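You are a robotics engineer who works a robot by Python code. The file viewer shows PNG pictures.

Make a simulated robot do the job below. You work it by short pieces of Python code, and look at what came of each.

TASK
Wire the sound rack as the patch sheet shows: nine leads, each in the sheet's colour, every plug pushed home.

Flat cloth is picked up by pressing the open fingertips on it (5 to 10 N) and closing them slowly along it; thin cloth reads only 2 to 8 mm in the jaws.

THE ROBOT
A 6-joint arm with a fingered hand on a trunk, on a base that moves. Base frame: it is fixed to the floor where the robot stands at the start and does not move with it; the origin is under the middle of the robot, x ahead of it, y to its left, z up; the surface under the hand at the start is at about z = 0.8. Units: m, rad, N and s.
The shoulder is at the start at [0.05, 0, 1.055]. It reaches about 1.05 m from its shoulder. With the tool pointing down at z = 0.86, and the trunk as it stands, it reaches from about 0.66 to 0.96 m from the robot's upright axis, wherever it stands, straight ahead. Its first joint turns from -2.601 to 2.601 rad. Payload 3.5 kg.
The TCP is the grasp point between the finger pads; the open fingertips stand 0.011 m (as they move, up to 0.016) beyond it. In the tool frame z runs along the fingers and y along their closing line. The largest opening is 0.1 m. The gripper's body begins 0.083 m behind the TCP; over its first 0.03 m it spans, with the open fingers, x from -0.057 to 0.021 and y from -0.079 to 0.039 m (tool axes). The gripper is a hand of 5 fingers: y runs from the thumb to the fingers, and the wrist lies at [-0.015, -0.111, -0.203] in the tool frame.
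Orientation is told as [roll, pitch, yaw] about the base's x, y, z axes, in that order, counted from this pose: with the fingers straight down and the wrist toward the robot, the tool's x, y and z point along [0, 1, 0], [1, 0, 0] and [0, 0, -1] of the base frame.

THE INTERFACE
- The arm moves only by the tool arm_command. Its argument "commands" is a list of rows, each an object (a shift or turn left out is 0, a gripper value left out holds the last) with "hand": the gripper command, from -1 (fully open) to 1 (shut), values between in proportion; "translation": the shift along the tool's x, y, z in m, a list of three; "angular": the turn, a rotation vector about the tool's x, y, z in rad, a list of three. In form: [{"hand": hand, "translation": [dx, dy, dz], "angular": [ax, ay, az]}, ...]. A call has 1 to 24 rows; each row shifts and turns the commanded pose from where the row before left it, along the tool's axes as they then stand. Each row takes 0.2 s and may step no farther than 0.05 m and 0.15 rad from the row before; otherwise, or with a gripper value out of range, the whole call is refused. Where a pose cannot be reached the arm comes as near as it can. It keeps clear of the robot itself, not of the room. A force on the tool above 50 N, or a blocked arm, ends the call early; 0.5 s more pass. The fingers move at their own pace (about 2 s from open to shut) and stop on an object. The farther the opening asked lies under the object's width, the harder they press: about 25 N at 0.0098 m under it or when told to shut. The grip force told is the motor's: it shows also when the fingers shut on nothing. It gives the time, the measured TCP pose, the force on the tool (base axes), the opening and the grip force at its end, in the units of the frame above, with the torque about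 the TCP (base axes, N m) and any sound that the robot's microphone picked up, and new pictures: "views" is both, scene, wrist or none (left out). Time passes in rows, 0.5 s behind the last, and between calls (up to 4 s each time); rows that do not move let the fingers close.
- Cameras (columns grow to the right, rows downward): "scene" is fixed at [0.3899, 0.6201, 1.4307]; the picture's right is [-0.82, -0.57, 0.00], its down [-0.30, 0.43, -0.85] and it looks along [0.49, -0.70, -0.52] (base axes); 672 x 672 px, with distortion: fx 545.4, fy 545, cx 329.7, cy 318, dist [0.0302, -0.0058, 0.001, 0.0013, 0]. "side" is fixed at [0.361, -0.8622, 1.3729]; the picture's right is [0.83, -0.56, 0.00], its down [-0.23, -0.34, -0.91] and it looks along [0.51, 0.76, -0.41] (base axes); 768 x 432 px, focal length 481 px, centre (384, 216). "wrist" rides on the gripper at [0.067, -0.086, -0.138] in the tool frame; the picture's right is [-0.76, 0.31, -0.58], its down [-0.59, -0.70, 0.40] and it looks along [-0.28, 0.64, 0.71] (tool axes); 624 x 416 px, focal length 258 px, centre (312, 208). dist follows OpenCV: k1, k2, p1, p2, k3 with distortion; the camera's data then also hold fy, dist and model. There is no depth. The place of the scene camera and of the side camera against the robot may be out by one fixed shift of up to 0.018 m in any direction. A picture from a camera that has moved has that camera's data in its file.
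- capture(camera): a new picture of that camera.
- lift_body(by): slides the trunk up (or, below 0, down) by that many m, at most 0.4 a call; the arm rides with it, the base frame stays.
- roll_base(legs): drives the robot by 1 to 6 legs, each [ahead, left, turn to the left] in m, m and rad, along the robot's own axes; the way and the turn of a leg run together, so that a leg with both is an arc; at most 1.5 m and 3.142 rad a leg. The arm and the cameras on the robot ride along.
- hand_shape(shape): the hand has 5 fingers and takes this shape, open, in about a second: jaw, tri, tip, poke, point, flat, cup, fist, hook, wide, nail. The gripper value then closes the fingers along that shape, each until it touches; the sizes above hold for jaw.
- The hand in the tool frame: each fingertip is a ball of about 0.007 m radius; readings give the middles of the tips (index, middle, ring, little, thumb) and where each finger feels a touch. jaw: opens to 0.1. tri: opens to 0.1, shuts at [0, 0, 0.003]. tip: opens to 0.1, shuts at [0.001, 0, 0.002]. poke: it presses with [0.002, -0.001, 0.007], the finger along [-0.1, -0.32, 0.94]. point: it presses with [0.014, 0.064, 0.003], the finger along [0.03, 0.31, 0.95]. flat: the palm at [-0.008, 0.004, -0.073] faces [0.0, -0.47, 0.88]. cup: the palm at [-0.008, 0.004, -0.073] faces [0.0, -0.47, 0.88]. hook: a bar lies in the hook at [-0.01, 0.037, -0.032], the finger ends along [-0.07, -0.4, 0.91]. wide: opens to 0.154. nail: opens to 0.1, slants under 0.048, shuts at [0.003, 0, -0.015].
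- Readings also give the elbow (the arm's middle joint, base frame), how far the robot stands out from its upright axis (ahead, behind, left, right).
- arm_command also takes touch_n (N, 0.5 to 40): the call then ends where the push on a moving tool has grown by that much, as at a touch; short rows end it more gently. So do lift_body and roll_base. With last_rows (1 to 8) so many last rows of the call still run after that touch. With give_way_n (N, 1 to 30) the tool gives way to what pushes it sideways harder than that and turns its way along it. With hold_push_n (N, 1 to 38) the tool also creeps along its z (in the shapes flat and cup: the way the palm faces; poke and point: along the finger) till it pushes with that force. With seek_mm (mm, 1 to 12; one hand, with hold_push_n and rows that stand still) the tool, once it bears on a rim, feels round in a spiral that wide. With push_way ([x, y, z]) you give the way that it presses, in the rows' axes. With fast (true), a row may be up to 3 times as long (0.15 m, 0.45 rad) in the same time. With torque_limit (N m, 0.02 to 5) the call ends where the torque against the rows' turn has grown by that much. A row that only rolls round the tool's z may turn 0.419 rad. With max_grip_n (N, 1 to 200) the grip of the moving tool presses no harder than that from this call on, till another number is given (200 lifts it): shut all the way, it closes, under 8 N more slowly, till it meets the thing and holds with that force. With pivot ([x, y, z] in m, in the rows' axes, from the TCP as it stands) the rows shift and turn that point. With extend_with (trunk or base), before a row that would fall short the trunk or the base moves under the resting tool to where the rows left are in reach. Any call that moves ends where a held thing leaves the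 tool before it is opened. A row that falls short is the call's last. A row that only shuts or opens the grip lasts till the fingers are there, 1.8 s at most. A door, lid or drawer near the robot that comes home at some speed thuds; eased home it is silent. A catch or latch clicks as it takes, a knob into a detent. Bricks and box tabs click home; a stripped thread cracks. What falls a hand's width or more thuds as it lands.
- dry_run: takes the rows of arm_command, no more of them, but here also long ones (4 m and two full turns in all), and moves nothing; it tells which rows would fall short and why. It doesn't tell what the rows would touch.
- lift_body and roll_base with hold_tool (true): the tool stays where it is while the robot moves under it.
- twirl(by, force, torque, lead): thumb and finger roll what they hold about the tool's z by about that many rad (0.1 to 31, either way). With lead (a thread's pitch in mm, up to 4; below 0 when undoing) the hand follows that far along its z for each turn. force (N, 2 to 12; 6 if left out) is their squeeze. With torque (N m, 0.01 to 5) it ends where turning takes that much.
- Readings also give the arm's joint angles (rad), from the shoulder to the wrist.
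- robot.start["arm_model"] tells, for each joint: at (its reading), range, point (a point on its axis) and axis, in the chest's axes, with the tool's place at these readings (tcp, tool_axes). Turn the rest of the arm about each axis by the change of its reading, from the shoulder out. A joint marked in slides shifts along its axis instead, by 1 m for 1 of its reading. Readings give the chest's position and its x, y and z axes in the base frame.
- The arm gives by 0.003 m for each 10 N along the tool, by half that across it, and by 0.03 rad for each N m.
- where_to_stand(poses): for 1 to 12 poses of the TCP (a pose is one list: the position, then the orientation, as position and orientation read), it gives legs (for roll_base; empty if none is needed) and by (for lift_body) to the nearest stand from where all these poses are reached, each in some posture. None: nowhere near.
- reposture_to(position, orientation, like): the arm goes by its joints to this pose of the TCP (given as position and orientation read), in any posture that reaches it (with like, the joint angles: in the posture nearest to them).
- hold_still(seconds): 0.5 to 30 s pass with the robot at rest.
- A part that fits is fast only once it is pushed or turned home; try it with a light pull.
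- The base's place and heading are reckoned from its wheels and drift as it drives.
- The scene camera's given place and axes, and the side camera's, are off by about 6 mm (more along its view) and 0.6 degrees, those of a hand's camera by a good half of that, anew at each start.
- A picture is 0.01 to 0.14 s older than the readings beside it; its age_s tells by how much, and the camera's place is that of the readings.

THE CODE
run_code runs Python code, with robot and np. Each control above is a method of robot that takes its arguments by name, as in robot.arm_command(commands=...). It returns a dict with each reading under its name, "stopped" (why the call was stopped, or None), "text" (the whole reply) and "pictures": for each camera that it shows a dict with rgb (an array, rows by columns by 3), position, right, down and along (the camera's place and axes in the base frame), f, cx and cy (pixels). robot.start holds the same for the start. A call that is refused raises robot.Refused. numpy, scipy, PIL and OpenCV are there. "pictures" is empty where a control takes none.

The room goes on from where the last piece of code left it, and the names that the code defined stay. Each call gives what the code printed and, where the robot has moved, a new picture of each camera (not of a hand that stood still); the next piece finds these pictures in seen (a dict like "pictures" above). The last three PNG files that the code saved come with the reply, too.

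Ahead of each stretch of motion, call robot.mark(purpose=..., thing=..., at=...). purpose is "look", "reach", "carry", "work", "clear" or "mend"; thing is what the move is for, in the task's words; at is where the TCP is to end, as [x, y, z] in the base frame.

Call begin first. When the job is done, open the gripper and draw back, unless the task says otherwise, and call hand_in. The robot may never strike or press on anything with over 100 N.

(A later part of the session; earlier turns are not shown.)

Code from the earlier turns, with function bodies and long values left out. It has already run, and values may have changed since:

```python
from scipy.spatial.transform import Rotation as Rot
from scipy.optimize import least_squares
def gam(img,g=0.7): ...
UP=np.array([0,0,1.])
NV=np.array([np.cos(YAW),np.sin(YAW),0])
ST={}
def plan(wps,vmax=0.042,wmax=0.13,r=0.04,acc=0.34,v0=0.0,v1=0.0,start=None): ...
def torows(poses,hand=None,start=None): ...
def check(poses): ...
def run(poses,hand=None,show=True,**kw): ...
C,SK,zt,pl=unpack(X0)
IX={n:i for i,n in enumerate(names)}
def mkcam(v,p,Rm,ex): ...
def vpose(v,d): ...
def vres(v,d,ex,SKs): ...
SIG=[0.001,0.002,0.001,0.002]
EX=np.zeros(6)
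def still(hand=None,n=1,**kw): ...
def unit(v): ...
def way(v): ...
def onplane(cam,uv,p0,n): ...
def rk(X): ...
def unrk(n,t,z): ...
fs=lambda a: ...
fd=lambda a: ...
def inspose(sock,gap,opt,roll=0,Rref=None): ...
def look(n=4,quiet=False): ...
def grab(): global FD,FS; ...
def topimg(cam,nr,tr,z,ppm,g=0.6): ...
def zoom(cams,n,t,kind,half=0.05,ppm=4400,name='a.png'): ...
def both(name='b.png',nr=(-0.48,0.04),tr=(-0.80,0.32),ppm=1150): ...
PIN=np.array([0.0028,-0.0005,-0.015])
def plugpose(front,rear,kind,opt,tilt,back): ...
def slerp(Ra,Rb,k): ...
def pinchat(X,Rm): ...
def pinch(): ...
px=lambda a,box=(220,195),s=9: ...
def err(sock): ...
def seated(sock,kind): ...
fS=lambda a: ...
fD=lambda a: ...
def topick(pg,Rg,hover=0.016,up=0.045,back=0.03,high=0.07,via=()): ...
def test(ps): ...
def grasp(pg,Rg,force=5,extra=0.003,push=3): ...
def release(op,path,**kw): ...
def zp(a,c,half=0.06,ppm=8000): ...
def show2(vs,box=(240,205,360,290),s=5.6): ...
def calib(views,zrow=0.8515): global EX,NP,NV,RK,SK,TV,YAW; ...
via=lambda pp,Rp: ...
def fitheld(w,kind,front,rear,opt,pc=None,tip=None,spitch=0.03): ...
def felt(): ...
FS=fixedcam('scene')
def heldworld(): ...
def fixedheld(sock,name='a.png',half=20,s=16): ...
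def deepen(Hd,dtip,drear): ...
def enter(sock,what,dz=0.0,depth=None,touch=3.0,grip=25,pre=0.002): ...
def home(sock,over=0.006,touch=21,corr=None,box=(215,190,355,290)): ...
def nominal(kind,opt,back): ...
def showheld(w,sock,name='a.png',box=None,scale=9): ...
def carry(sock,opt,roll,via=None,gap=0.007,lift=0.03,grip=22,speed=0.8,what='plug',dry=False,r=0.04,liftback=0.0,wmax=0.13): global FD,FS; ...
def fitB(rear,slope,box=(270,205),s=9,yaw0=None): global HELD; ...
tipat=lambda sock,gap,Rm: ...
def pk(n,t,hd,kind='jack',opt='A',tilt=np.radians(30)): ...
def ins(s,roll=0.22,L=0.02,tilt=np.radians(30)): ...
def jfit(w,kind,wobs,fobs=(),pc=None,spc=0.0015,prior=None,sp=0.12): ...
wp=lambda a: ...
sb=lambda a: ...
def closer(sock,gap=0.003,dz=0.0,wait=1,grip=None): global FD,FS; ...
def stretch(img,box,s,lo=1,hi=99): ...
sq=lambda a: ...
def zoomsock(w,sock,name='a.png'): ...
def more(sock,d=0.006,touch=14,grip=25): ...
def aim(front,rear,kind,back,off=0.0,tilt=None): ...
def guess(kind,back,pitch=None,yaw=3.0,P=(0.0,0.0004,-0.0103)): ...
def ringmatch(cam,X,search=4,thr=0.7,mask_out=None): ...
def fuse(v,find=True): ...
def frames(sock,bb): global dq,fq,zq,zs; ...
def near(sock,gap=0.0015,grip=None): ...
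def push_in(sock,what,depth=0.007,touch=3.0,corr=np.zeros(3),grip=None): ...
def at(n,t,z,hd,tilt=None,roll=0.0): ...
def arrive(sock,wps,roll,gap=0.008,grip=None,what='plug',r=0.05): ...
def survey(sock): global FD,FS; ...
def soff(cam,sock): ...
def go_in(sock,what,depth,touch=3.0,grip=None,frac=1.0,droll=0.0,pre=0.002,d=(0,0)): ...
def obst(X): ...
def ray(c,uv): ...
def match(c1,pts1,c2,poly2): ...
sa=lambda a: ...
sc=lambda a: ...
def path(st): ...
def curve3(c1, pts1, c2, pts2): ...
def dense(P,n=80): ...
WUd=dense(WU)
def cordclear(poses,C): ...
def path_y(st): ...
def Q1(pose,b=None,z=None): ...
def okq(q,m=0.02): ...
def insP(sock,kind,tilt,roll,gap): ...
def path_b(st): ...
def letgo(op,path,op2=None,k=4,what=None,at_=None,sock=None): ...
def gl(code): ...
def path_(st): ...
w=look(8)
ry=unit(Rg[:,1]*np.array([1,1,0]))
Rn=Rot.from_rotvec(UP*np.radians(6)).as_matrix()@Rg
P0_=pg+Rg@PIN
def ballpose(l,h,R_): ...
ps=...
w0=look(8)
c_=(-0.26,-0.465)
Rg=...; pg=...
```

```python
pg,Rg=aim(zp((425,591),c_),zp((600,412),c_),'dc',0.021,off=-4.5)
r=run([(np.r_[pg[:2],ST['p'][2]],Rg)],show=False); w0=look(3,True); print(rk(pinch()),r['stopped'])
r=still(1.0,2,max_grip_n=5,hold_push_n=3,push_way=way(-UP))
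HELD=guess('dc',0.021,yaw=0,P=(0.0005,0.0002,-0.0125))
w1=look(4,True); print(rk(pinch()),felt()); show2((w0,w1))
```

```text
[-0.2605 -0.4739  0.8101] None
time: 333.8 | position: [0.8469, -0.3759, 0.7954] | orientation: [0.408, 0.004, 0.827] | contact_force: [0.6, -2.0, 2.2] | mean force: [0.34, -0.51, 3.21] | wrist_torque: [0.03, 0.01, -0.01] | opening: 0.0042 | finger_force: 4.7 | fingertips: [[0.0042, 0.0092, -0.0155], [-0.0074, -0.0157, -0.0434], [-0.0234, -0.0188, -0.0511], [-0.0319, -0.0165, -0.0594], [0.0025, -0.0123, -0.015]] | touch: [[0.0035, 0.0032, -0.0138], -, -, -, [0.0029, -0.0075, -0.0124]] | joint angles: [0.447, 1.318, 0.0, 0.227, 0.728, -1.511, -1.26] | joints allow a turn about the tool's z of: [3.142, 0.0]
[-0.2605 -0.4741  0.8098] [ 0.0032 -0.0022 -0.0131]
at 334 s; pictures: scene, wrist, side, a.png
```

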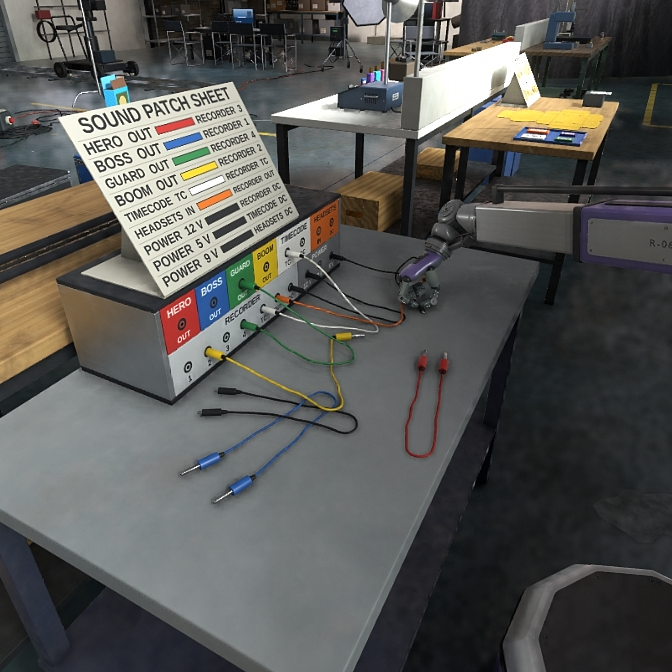

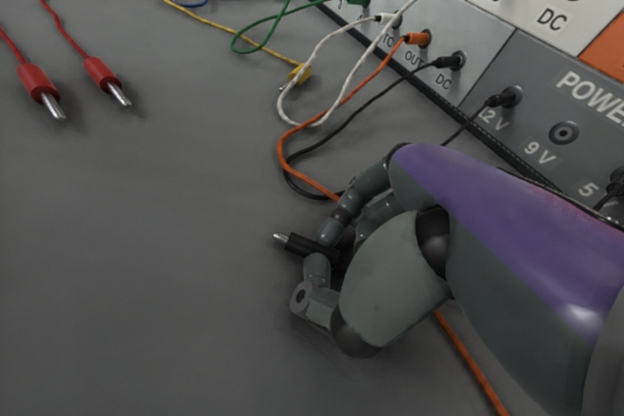

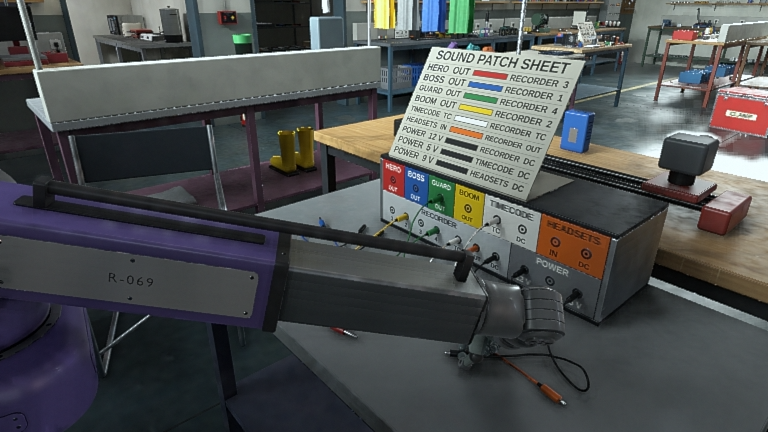

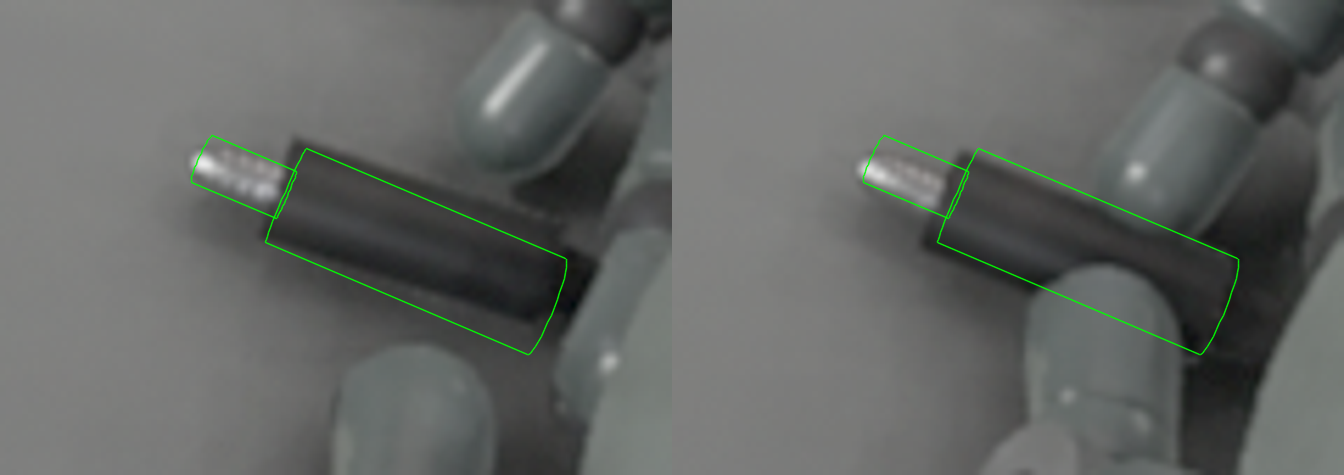

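```python
HELD=guess('dc',0.0225,pitch=21,yaw=1.5,P=(0.0006,0.0004,-0.0110))
for roll in (0.1,0.18,0.25): check([inspose('TC_DC',g,'A',roll) for g in (0.03,-0.016)])
roll=0.18; P_=rk(pinch())
wps=[at(P_[0]+0.002,P_[1]+0.002,0.829,124,23)+(0.3,),at(-0.225,-0.45,0.875,85,23,0.03),at(-0.15,-0.42,0.93,22,22,0.12),at(-0.095,-0.405,0.943,3,21,roll)]
pp,Rp=inspose('TC_DC',0.008,'A',roll); ps=plan(wps+[(pp-0.02*NV,Rp,0.8),(pp,Rp,0.35)],r=0.05); print(len(ps),cordclear(ps,WUd)); print(robot.dry_run(commands=torows(ps[:24]))['text'][:200])
w=arrive('TC_DC',wps,roll,gap=0.008,grip=20,what="second black lead's other plug"); print(felt())
```

```text
2 rows; clear {'rack': (0.011, 'thumbip'), 'sheet': (0.028, 'thumbbase'), 'table': (0.139, 'idxdip'), 'plugs': (0.009, 'thumbip')} slide 0.236..0.282 q5 -1.18..-1.18 |q4| 0.55 |q6| 1.72 dq 0.05
2 rows; clear {'rack': (0.011, 'thumbip'), 'sheet': (0.029, 'thumbbase'), 'table': (0.137, 'idxdip'), 'plugs': (0.012, 'thumbip')} slide 0.238..0.283 q5 -1.19..-1.18 |q4| 0.46 |q6| 1.69 dq 0.05
2 rows; clear {'rack': (0.011, 'thumbip'), 'sheet': (0.029, 'thumbbase'), 'table': (0.135, 'idxdip'), 'plugs': (0.015, 'thumbip')} slide 0.239..0.285 q5 -1.19..-1.19 |q4| 0.39 |q6| 1.66 dq 0.05
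24 (np.float64(0.0197), 'thumbip', 23)
every row is in reach
fingertips at the last pose, as now bent (base frame): [[1.061, -0.288, 0.943], [1.037, -0.271, 0.969], [1.02, -0.27, 0.97], [1.009, -0.275, 0.974], [1.057, -0.267, 0.945]]
26 rows; clear {'rack': (0.013, 'thumbip'), 'sheet': (0.031, 'thumbbase'), 'table': (0.008, 'thumbip'), 'plugs': (0.012, 'thumbip')} slide 0.105..0.281 q5 -1.50..-0.78 |q4| 0.76 |q6| 1.69 dq 0.23
time: 339.4 | position: [1.0617, -0.2748, 0.9278] | orientation: [0.37, 0.183, -1.417] | contact_force: [0.0, -0.2, 0.4] | mean force: [0.17, -0.47, -0.38] | wrist_torque: [0.0, 0.0, 0.01] | opening: 0.0004 | finger_force: 19.7 | fingertips: [[0.0049, 0.0069, -0.016], [-0.0073, -0.0168, -0.0487], [-0.0224, -0.0191, -0.0552], [-0.032, -0.0166, -0.063], [0.0028, -0.0108, -0.0136]] | touch: [[0.0023, 0.0047, -0.0101], -, -, -, [0.0019, -0.0064, -0.0082]] | joint angles: [-0.014, 1.539, 0.0, 0.258, -0.457, -1.182, 1.677] | joints allow a turn about the tool's z of: [0.698, -2.967]
   off target mm [-0.5  2.5 -1.6] rad [0.002 0.002 0.007]
look: socks ['TC_DC', 'HS_DC', 'P9'] d [ 0.3 -1.7  1.6  0.3  1.9 -1.5] res [0.12 0.1  0.04]
tip-socket (n,t,z) mm [-8.1  1.1  0.4] axis t,z deg [ 0.3 -0.2]
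[ 0.0021 -0.0009 -0.0092]
at 339 s; pictures: scene, wrist, side, a.png, b.png, c.png
```

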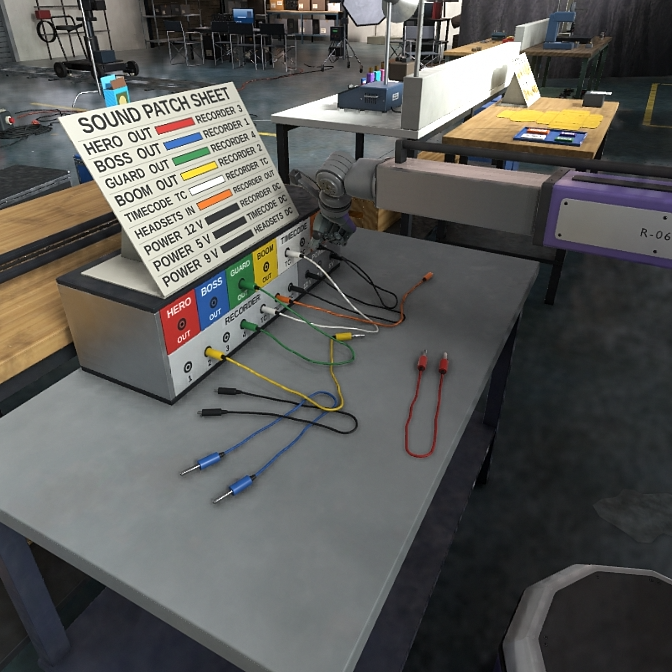

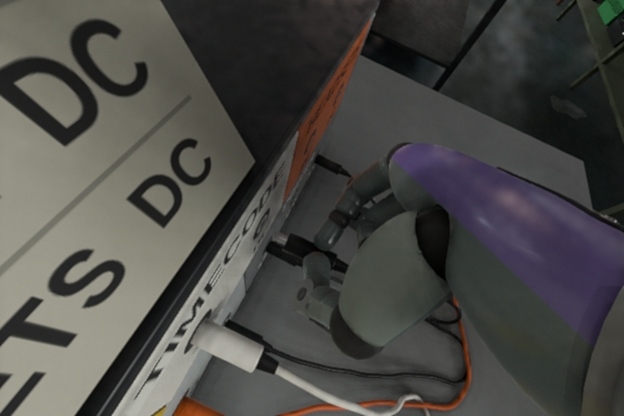

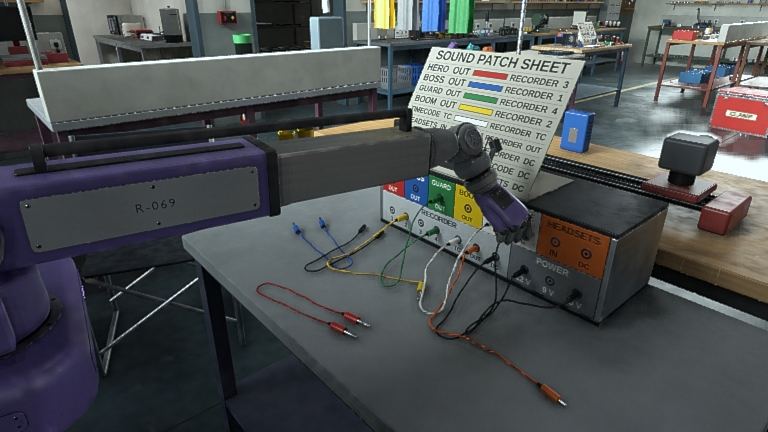

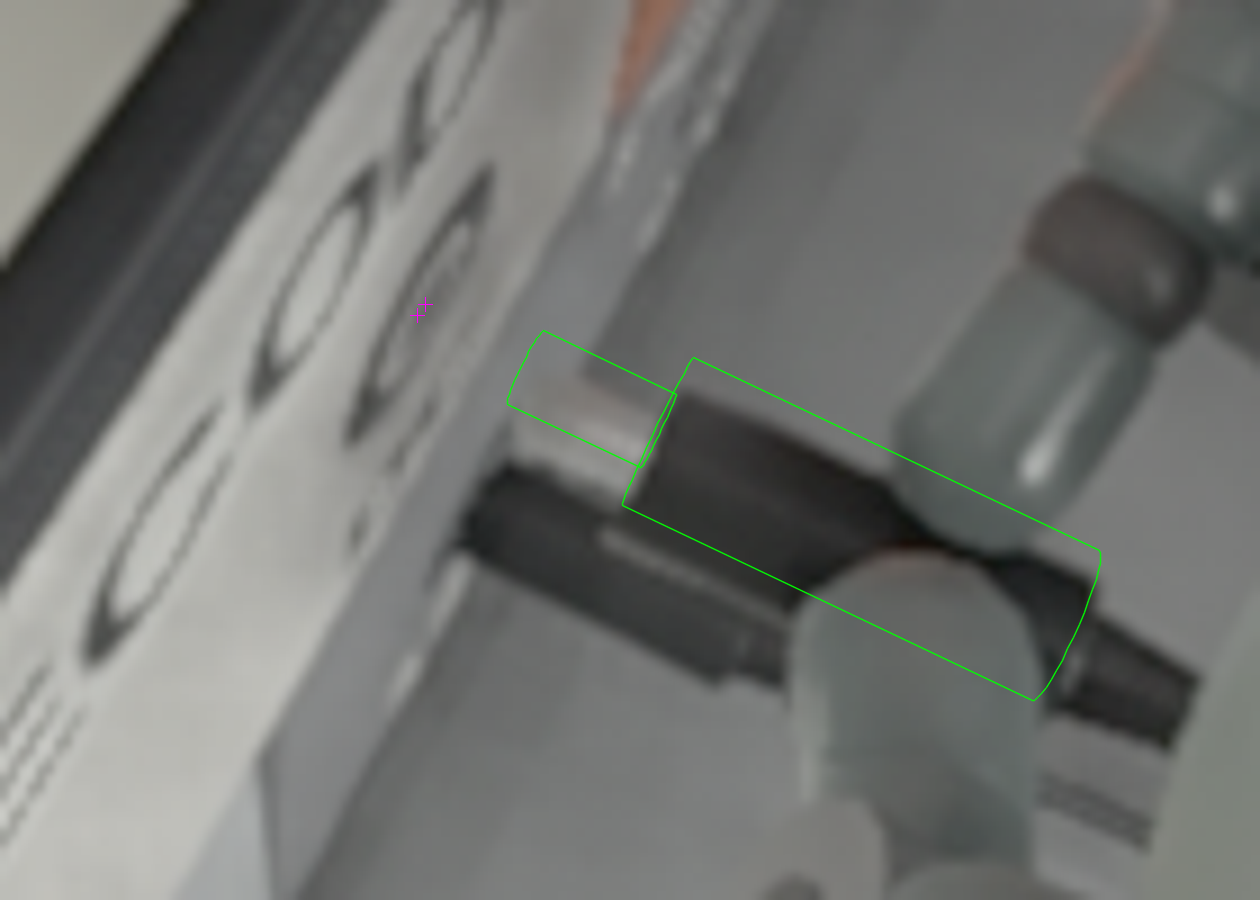

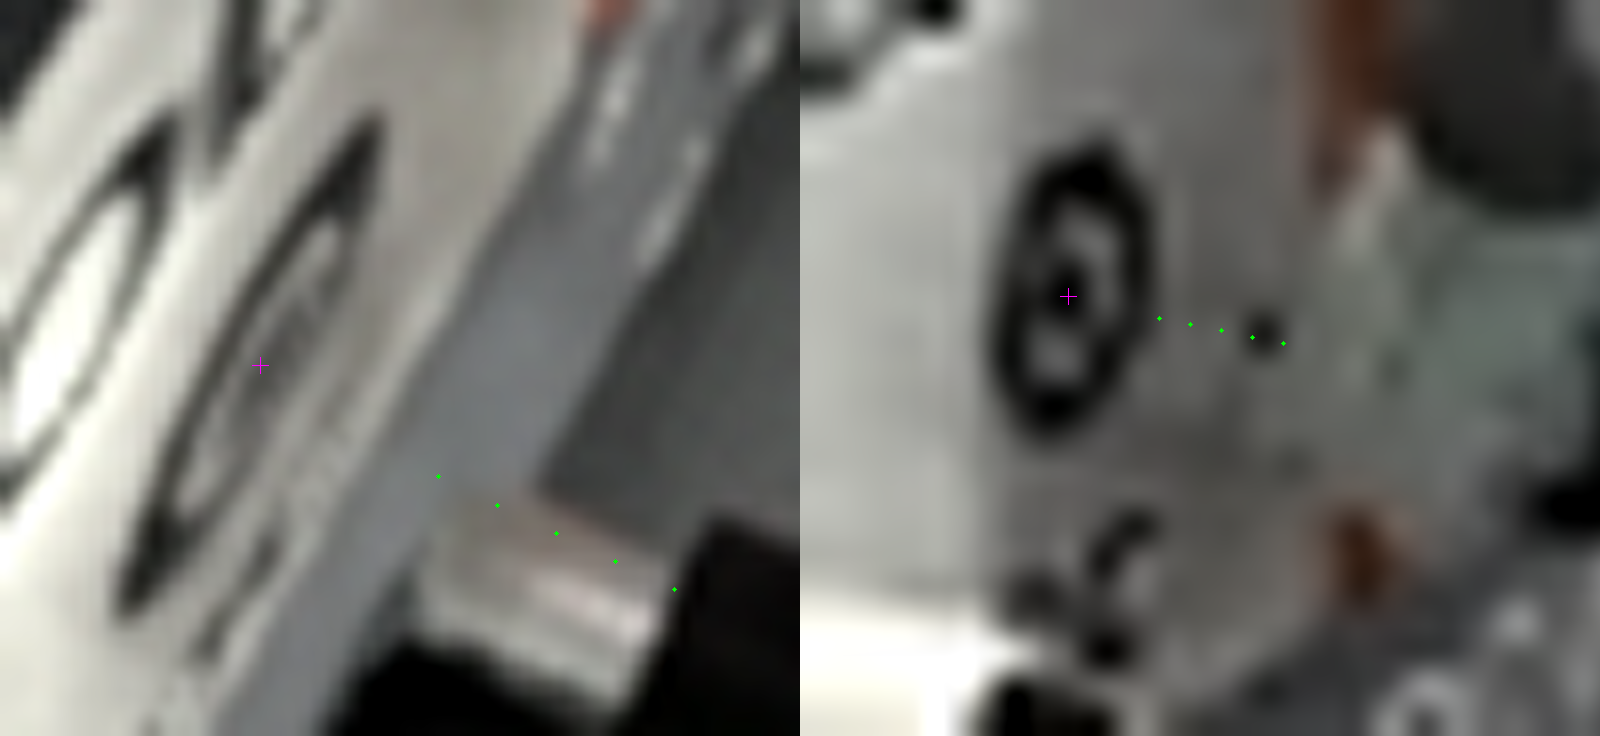

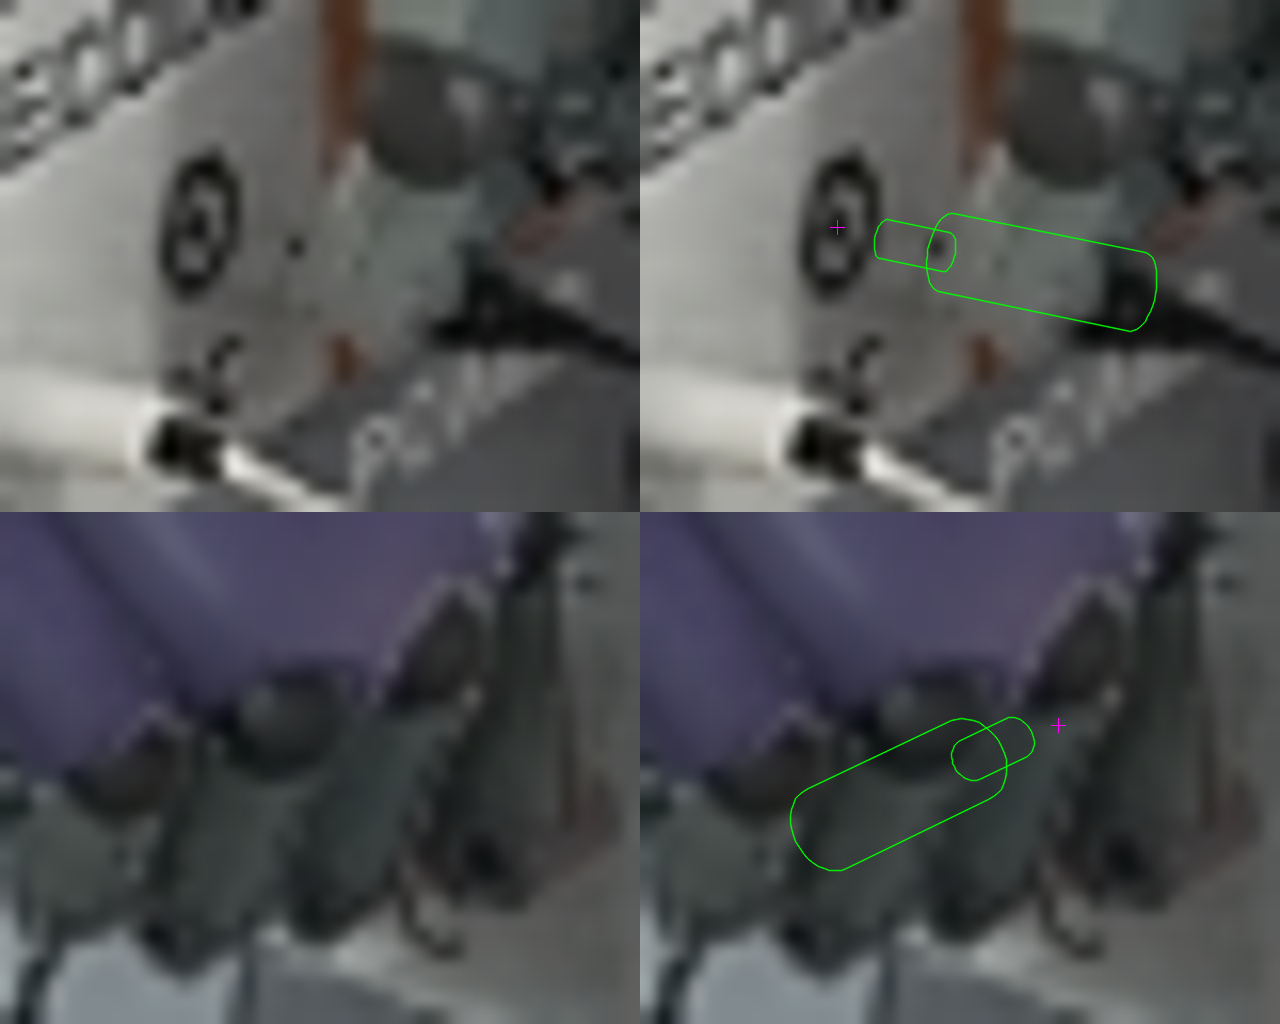

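```python
off=soff(FS,'TC_DC'); print(off)
Hn=jfit(w,'dc',[('front',wp((650,460)),0.4),('rear',wp((1068,657)),0.6),('axis',zq((480,555)),0.3),('axis',zq((645,628)),0.3)],
  [(FS,'front',fq((300,274))+off,0.8),(FS,'rear',fq((497,308))+off,0.35)],pc=felt(),spc=0.002)
HELD=Hn; showheld(w,'TC_DC'); bb=zoomsock(w,'TC_DC','b.png'); fixedheld('TC_DC','c.png')
```

```text
[-0.2946  0.0083]
res [-0.1  0.   0.   0.  -0.1  1.   0.1 -1.6 -0.5 -0.3  0.8  0.7 -0.7  0.5 -0.8] 
 axis at pinch [ 0.6 -1.  -9.4] behind front 21.4 pitch 21.4 yaw 1.8
tip-socket (n,t,z) mm [-8.7  2.6 -1. ] axis t,z deg [ 0.1 -0.6]
at 339 s; pictures: a.png, b.png, c.png
```

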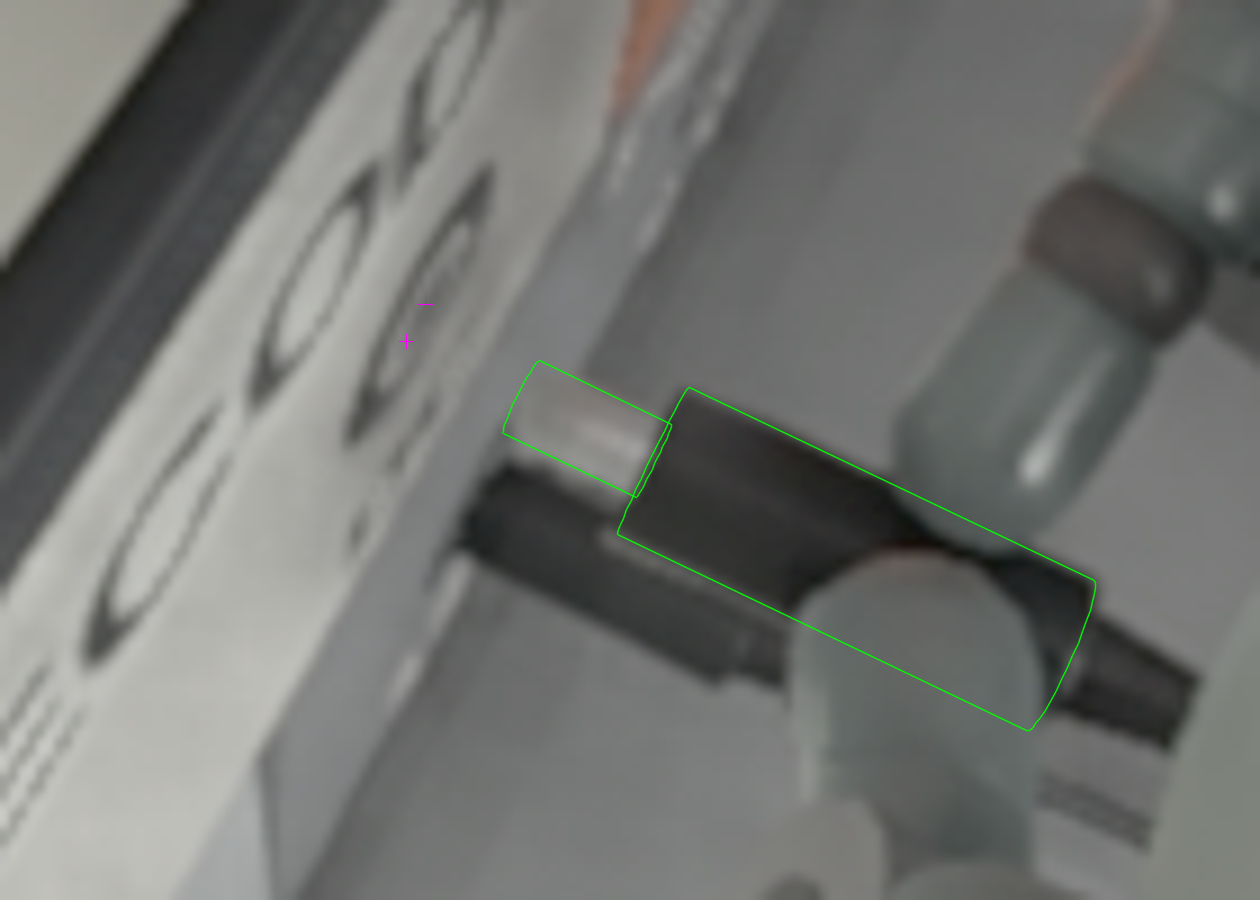

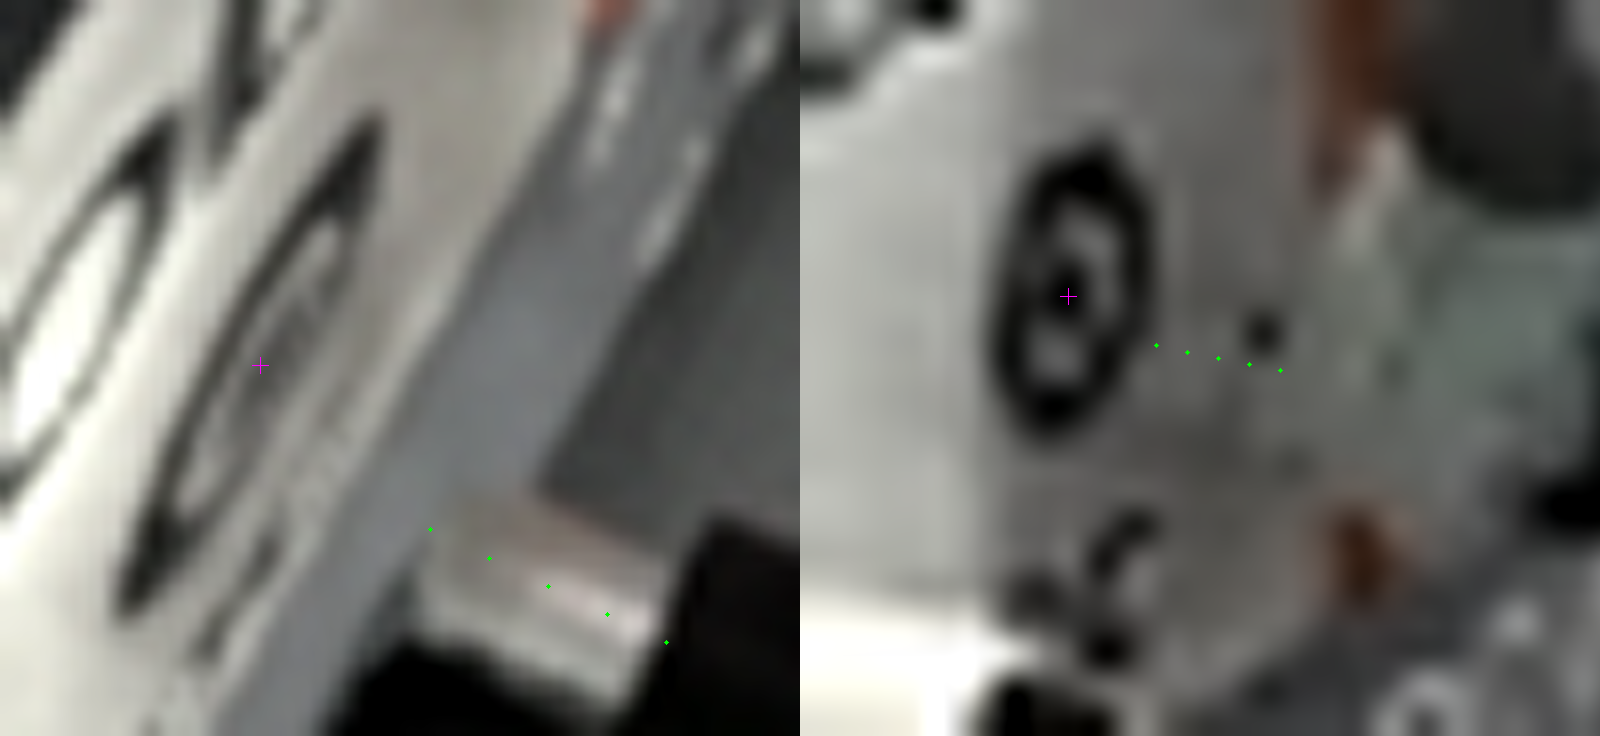

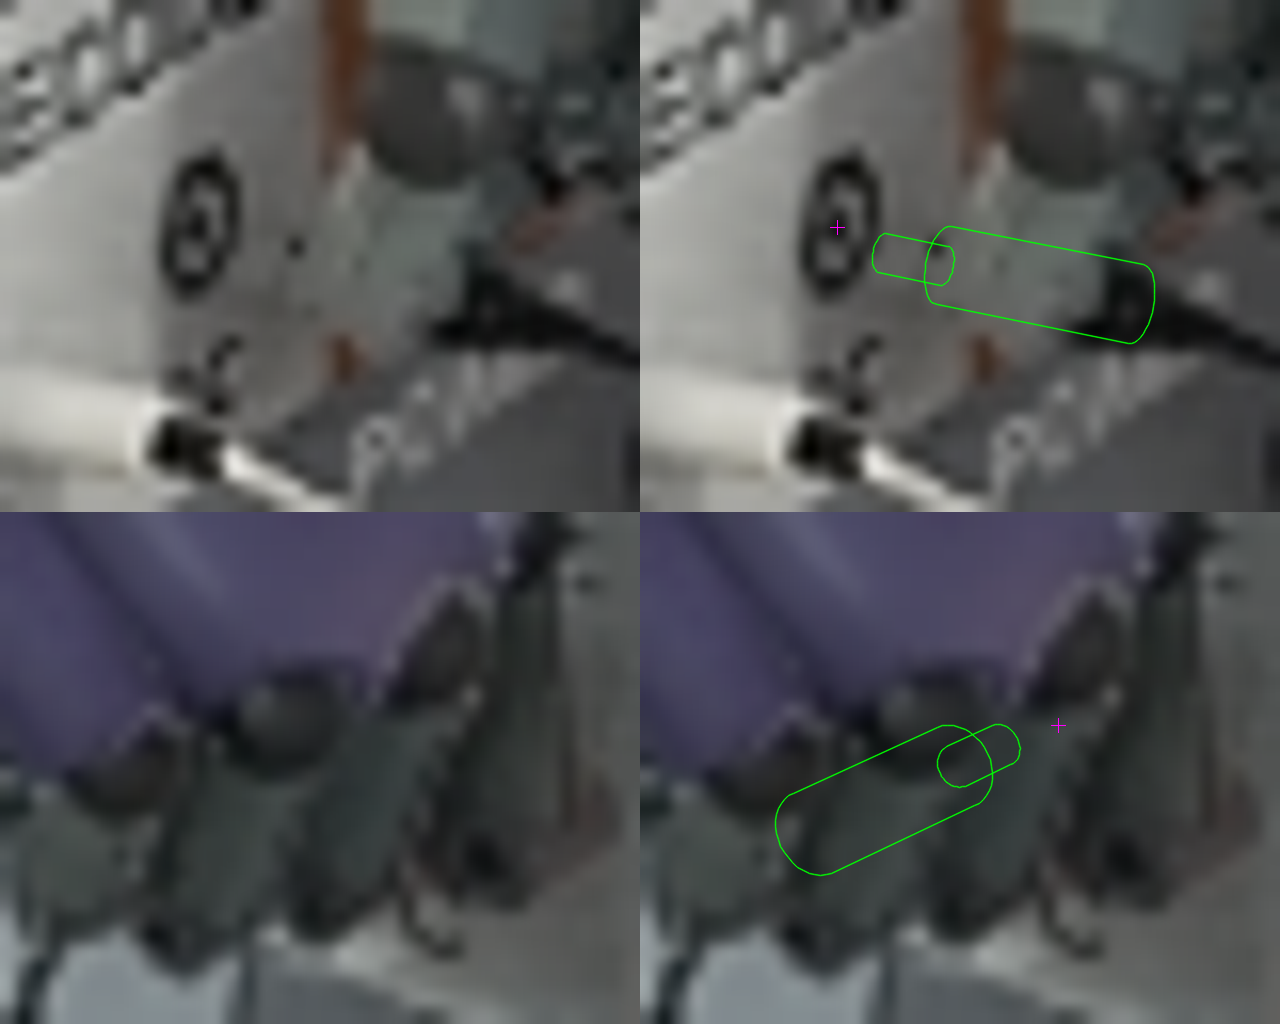

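```python
w=near('TC_DC',0.0015,grip=16); print(felt()); fixedheld('TC_DC','c.png')
```

```text
time: 340.3 | position: [1.0688, -0.2776, 0.9295] | orientation: [0.386, 0.183, -1.423] | contact_force: [-0.6, 0.4, -1.0] | wrist_torque: [0.0, 0.0, -0.02] | opening: 0.0005 | finger_force: 15.6 | fingertips: [[0.0049, 0.0069, -0.016], [-0.0073, -0.0168, -0.0487], [-0.0224, -0.0191, -0.0552], [-0.032, -0.0166, -0.063], [0.0041, -0.0115, -0.015]] | touch: [[0.0015, 0.0031, -0.0117], -, -, -, [0.002, -0.0064, -0.009]] | joint angles: [-0.012, 1.538, 0.0, 0.262, -0.461, -1.169, 1.693] | joints allow a turn about the tool's z of: [0.698, -2.967]
   off target mm [-0.7  0.4 -1. ] rad [ 0.    -0.007 -0.005]
look: socks [] d [ 0.3  1.1 -0.4  0.1  1.4  1.2] res []
tip-socket (n,t,z) mm [-1.7  1.4 -1.3] axis t,z deg [-0.2  0.3]
tip-socket (n,t,z) mm [-1.5  2.  -1.5] axis t,z deg [-0.2  0.3]
[ 0.0018 -0.0017 -0.0103]
at 340 s; pictures: scene, wrist, side, a.png, b.png, c.png
```

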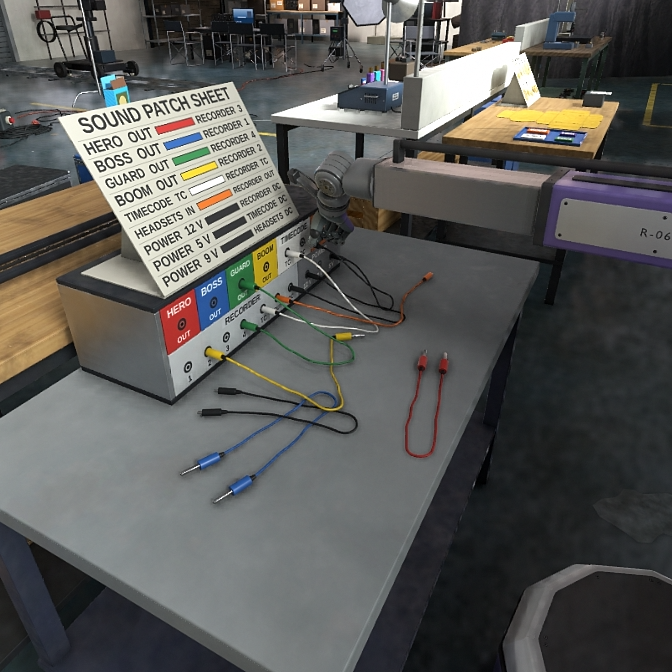

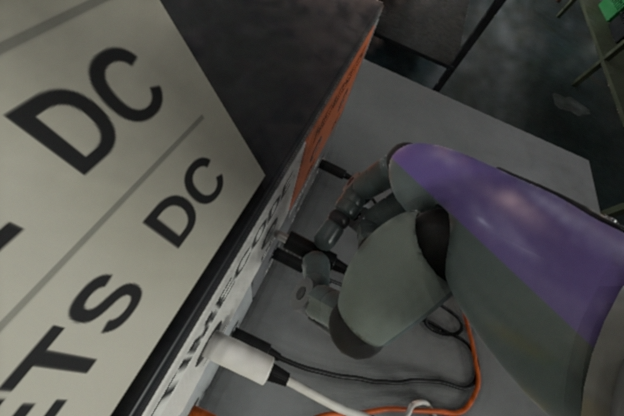

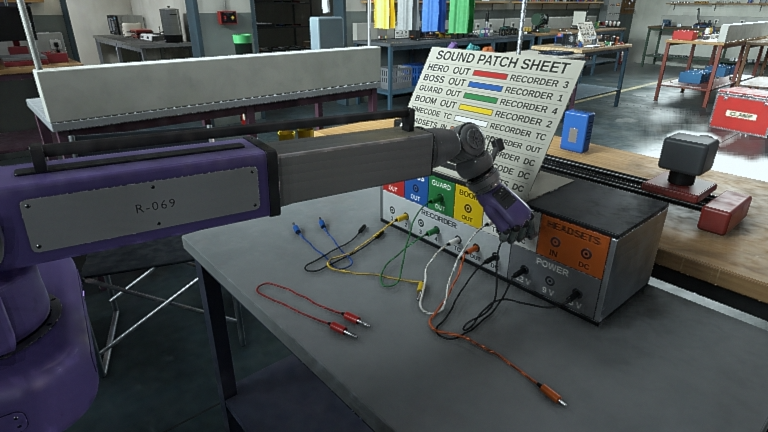

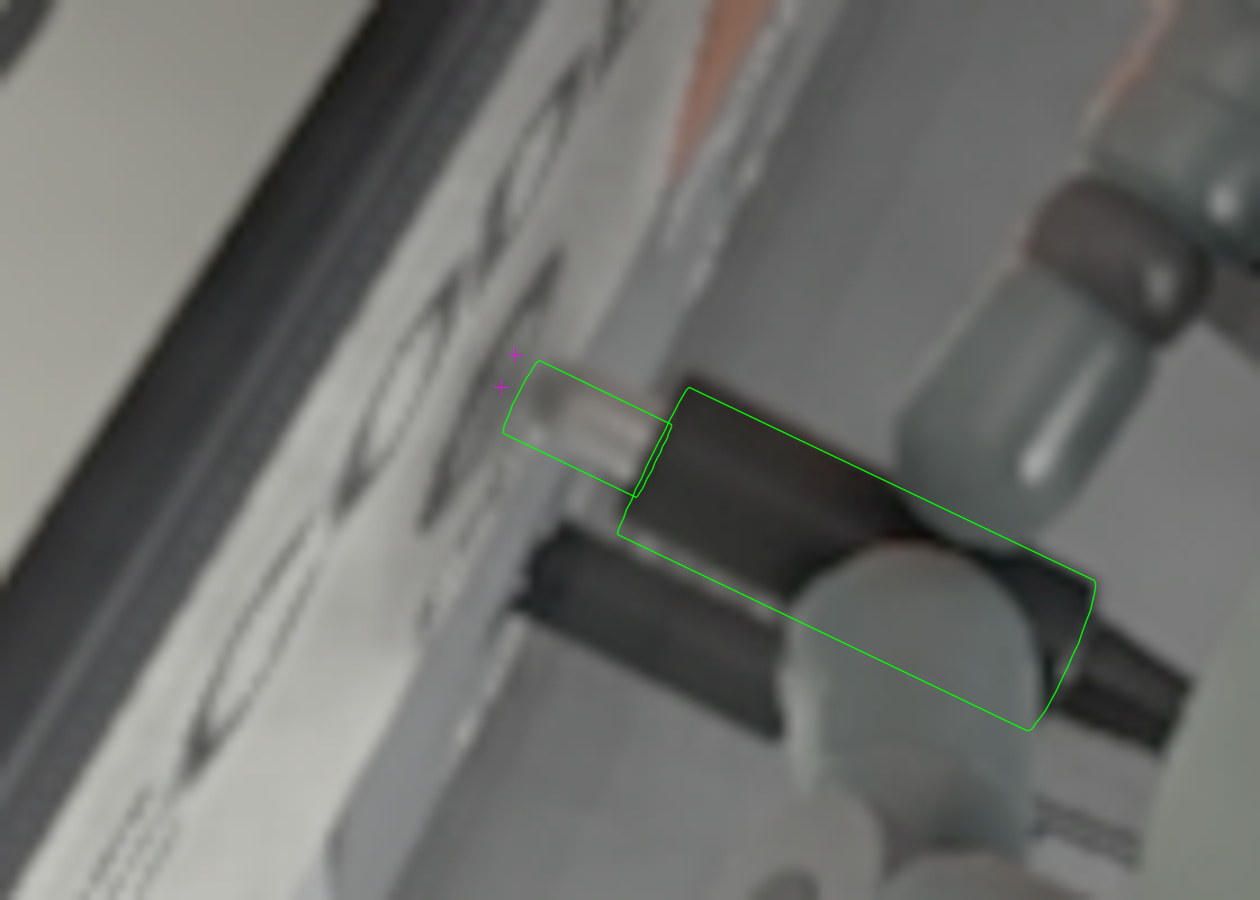

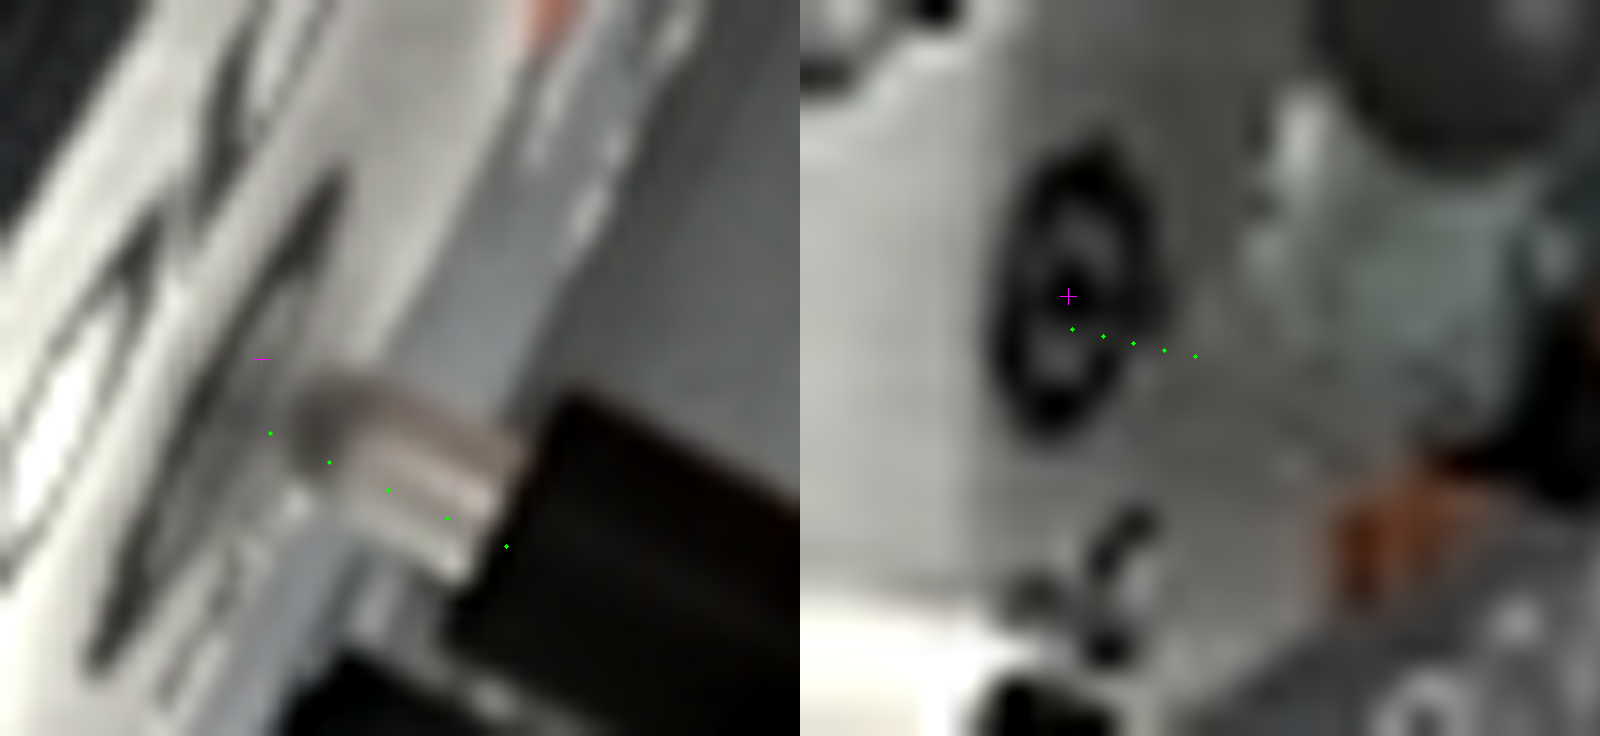

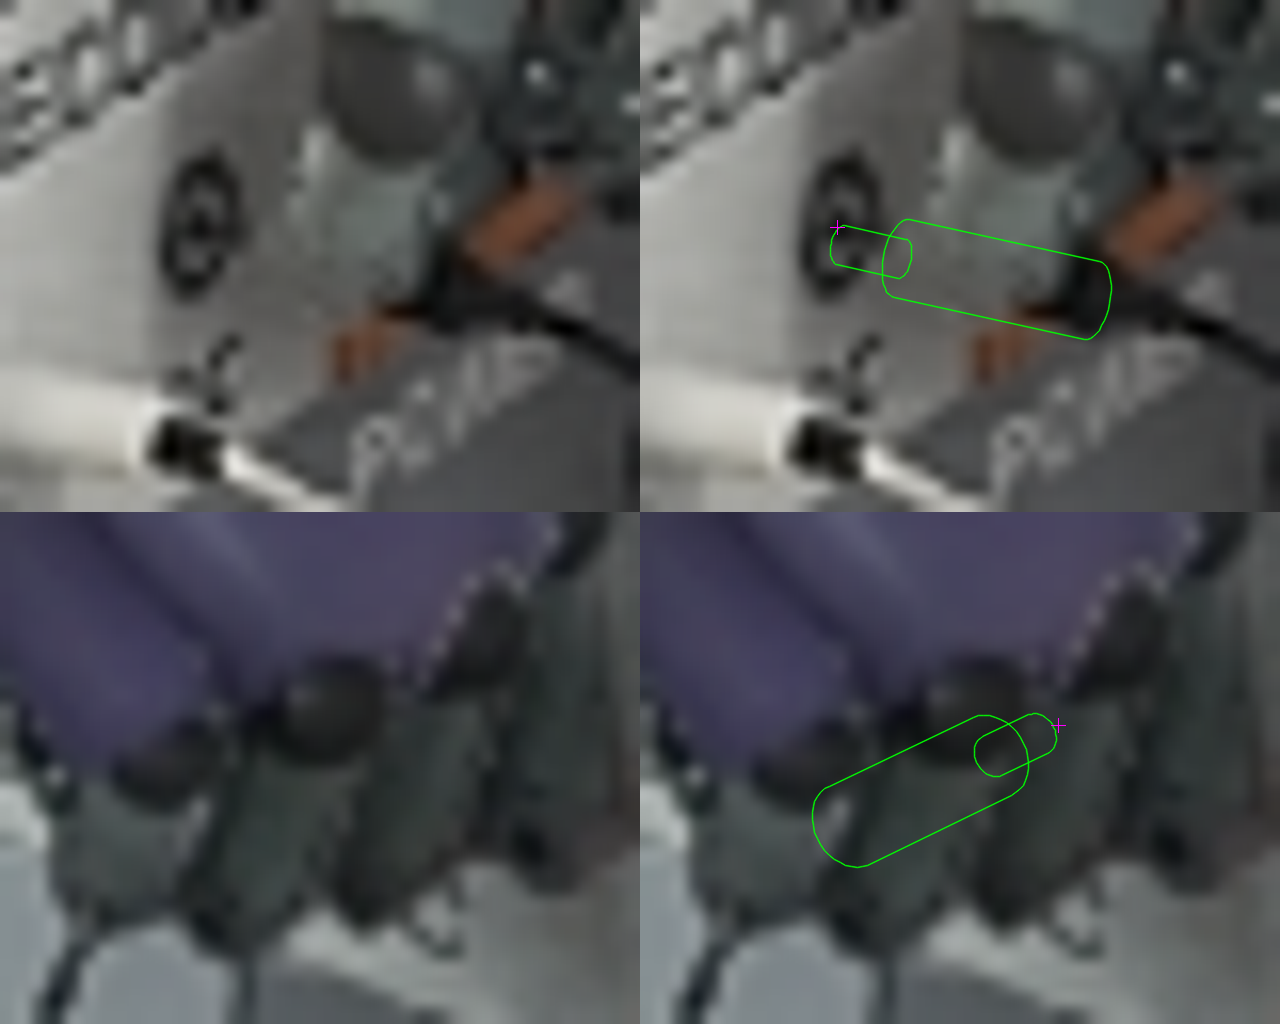

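```python
def refuse(v,socks):
    v['socks']={IX[k]:np.array(u_) for k,u_ in socks.items()}
    s_=least_squares(lambda d:np.array(vres(v,d,EX,SK)),np.zeros(6),loss='linear',x_scale=1e-3)
    v['d']=s_.x; v['tp'],v['tR']=vpose(v,s_.x); v['cam']=mkcam(v,v['tp'],v['tR'],EX); ST['p']=v['tp'].copy(); ST['R']=v['tR'].copy(); print('d',(s_.x*1000).round(1),SIG)
obs=[('front',wp((655,445)),0.35),('rear',wp((1066,657)),0.6),('axis',zq((320,432)),0.3),('axis',zq((485,512)),0.3)]
refuse(w,{'TC_DC':zq((219,422))})
fo=[(FS,'rear',fq((453,293))+off,0.4)]
HELD=jfit(w,'dc',obs,fo,pc=np.array([0.002,-0.0012,-0.0098]),spc=0.002,sp=0.04)
showheld(w,'TC_DC'); bb=zoomsock(w,'TC_DC','b.png'); frames('TC_DC',bb); fixedheld('TC_DC','c.png')
```

```text
d [ 0.1 -2.1  0.7  0.2  0.6  0.3] [0.001, 0.002, 0.001, 0.002]
res [ 0.5  0.5  0.  -0.  -0.   0.1  1.1 -1.5 -0.5 -0.7  0.2  1.9 -1.4] 
 axis at pinch [  1.   -1.2 -10.1] behind front 21.5 pitch 20.3 yaw 2.9
tip-socket (n,t,z) mm [-1.7 -1.3  0.7] axis t,z deg [-1.5  1.2]
at 340 s; pictures: a.png, b.png, c.png
```

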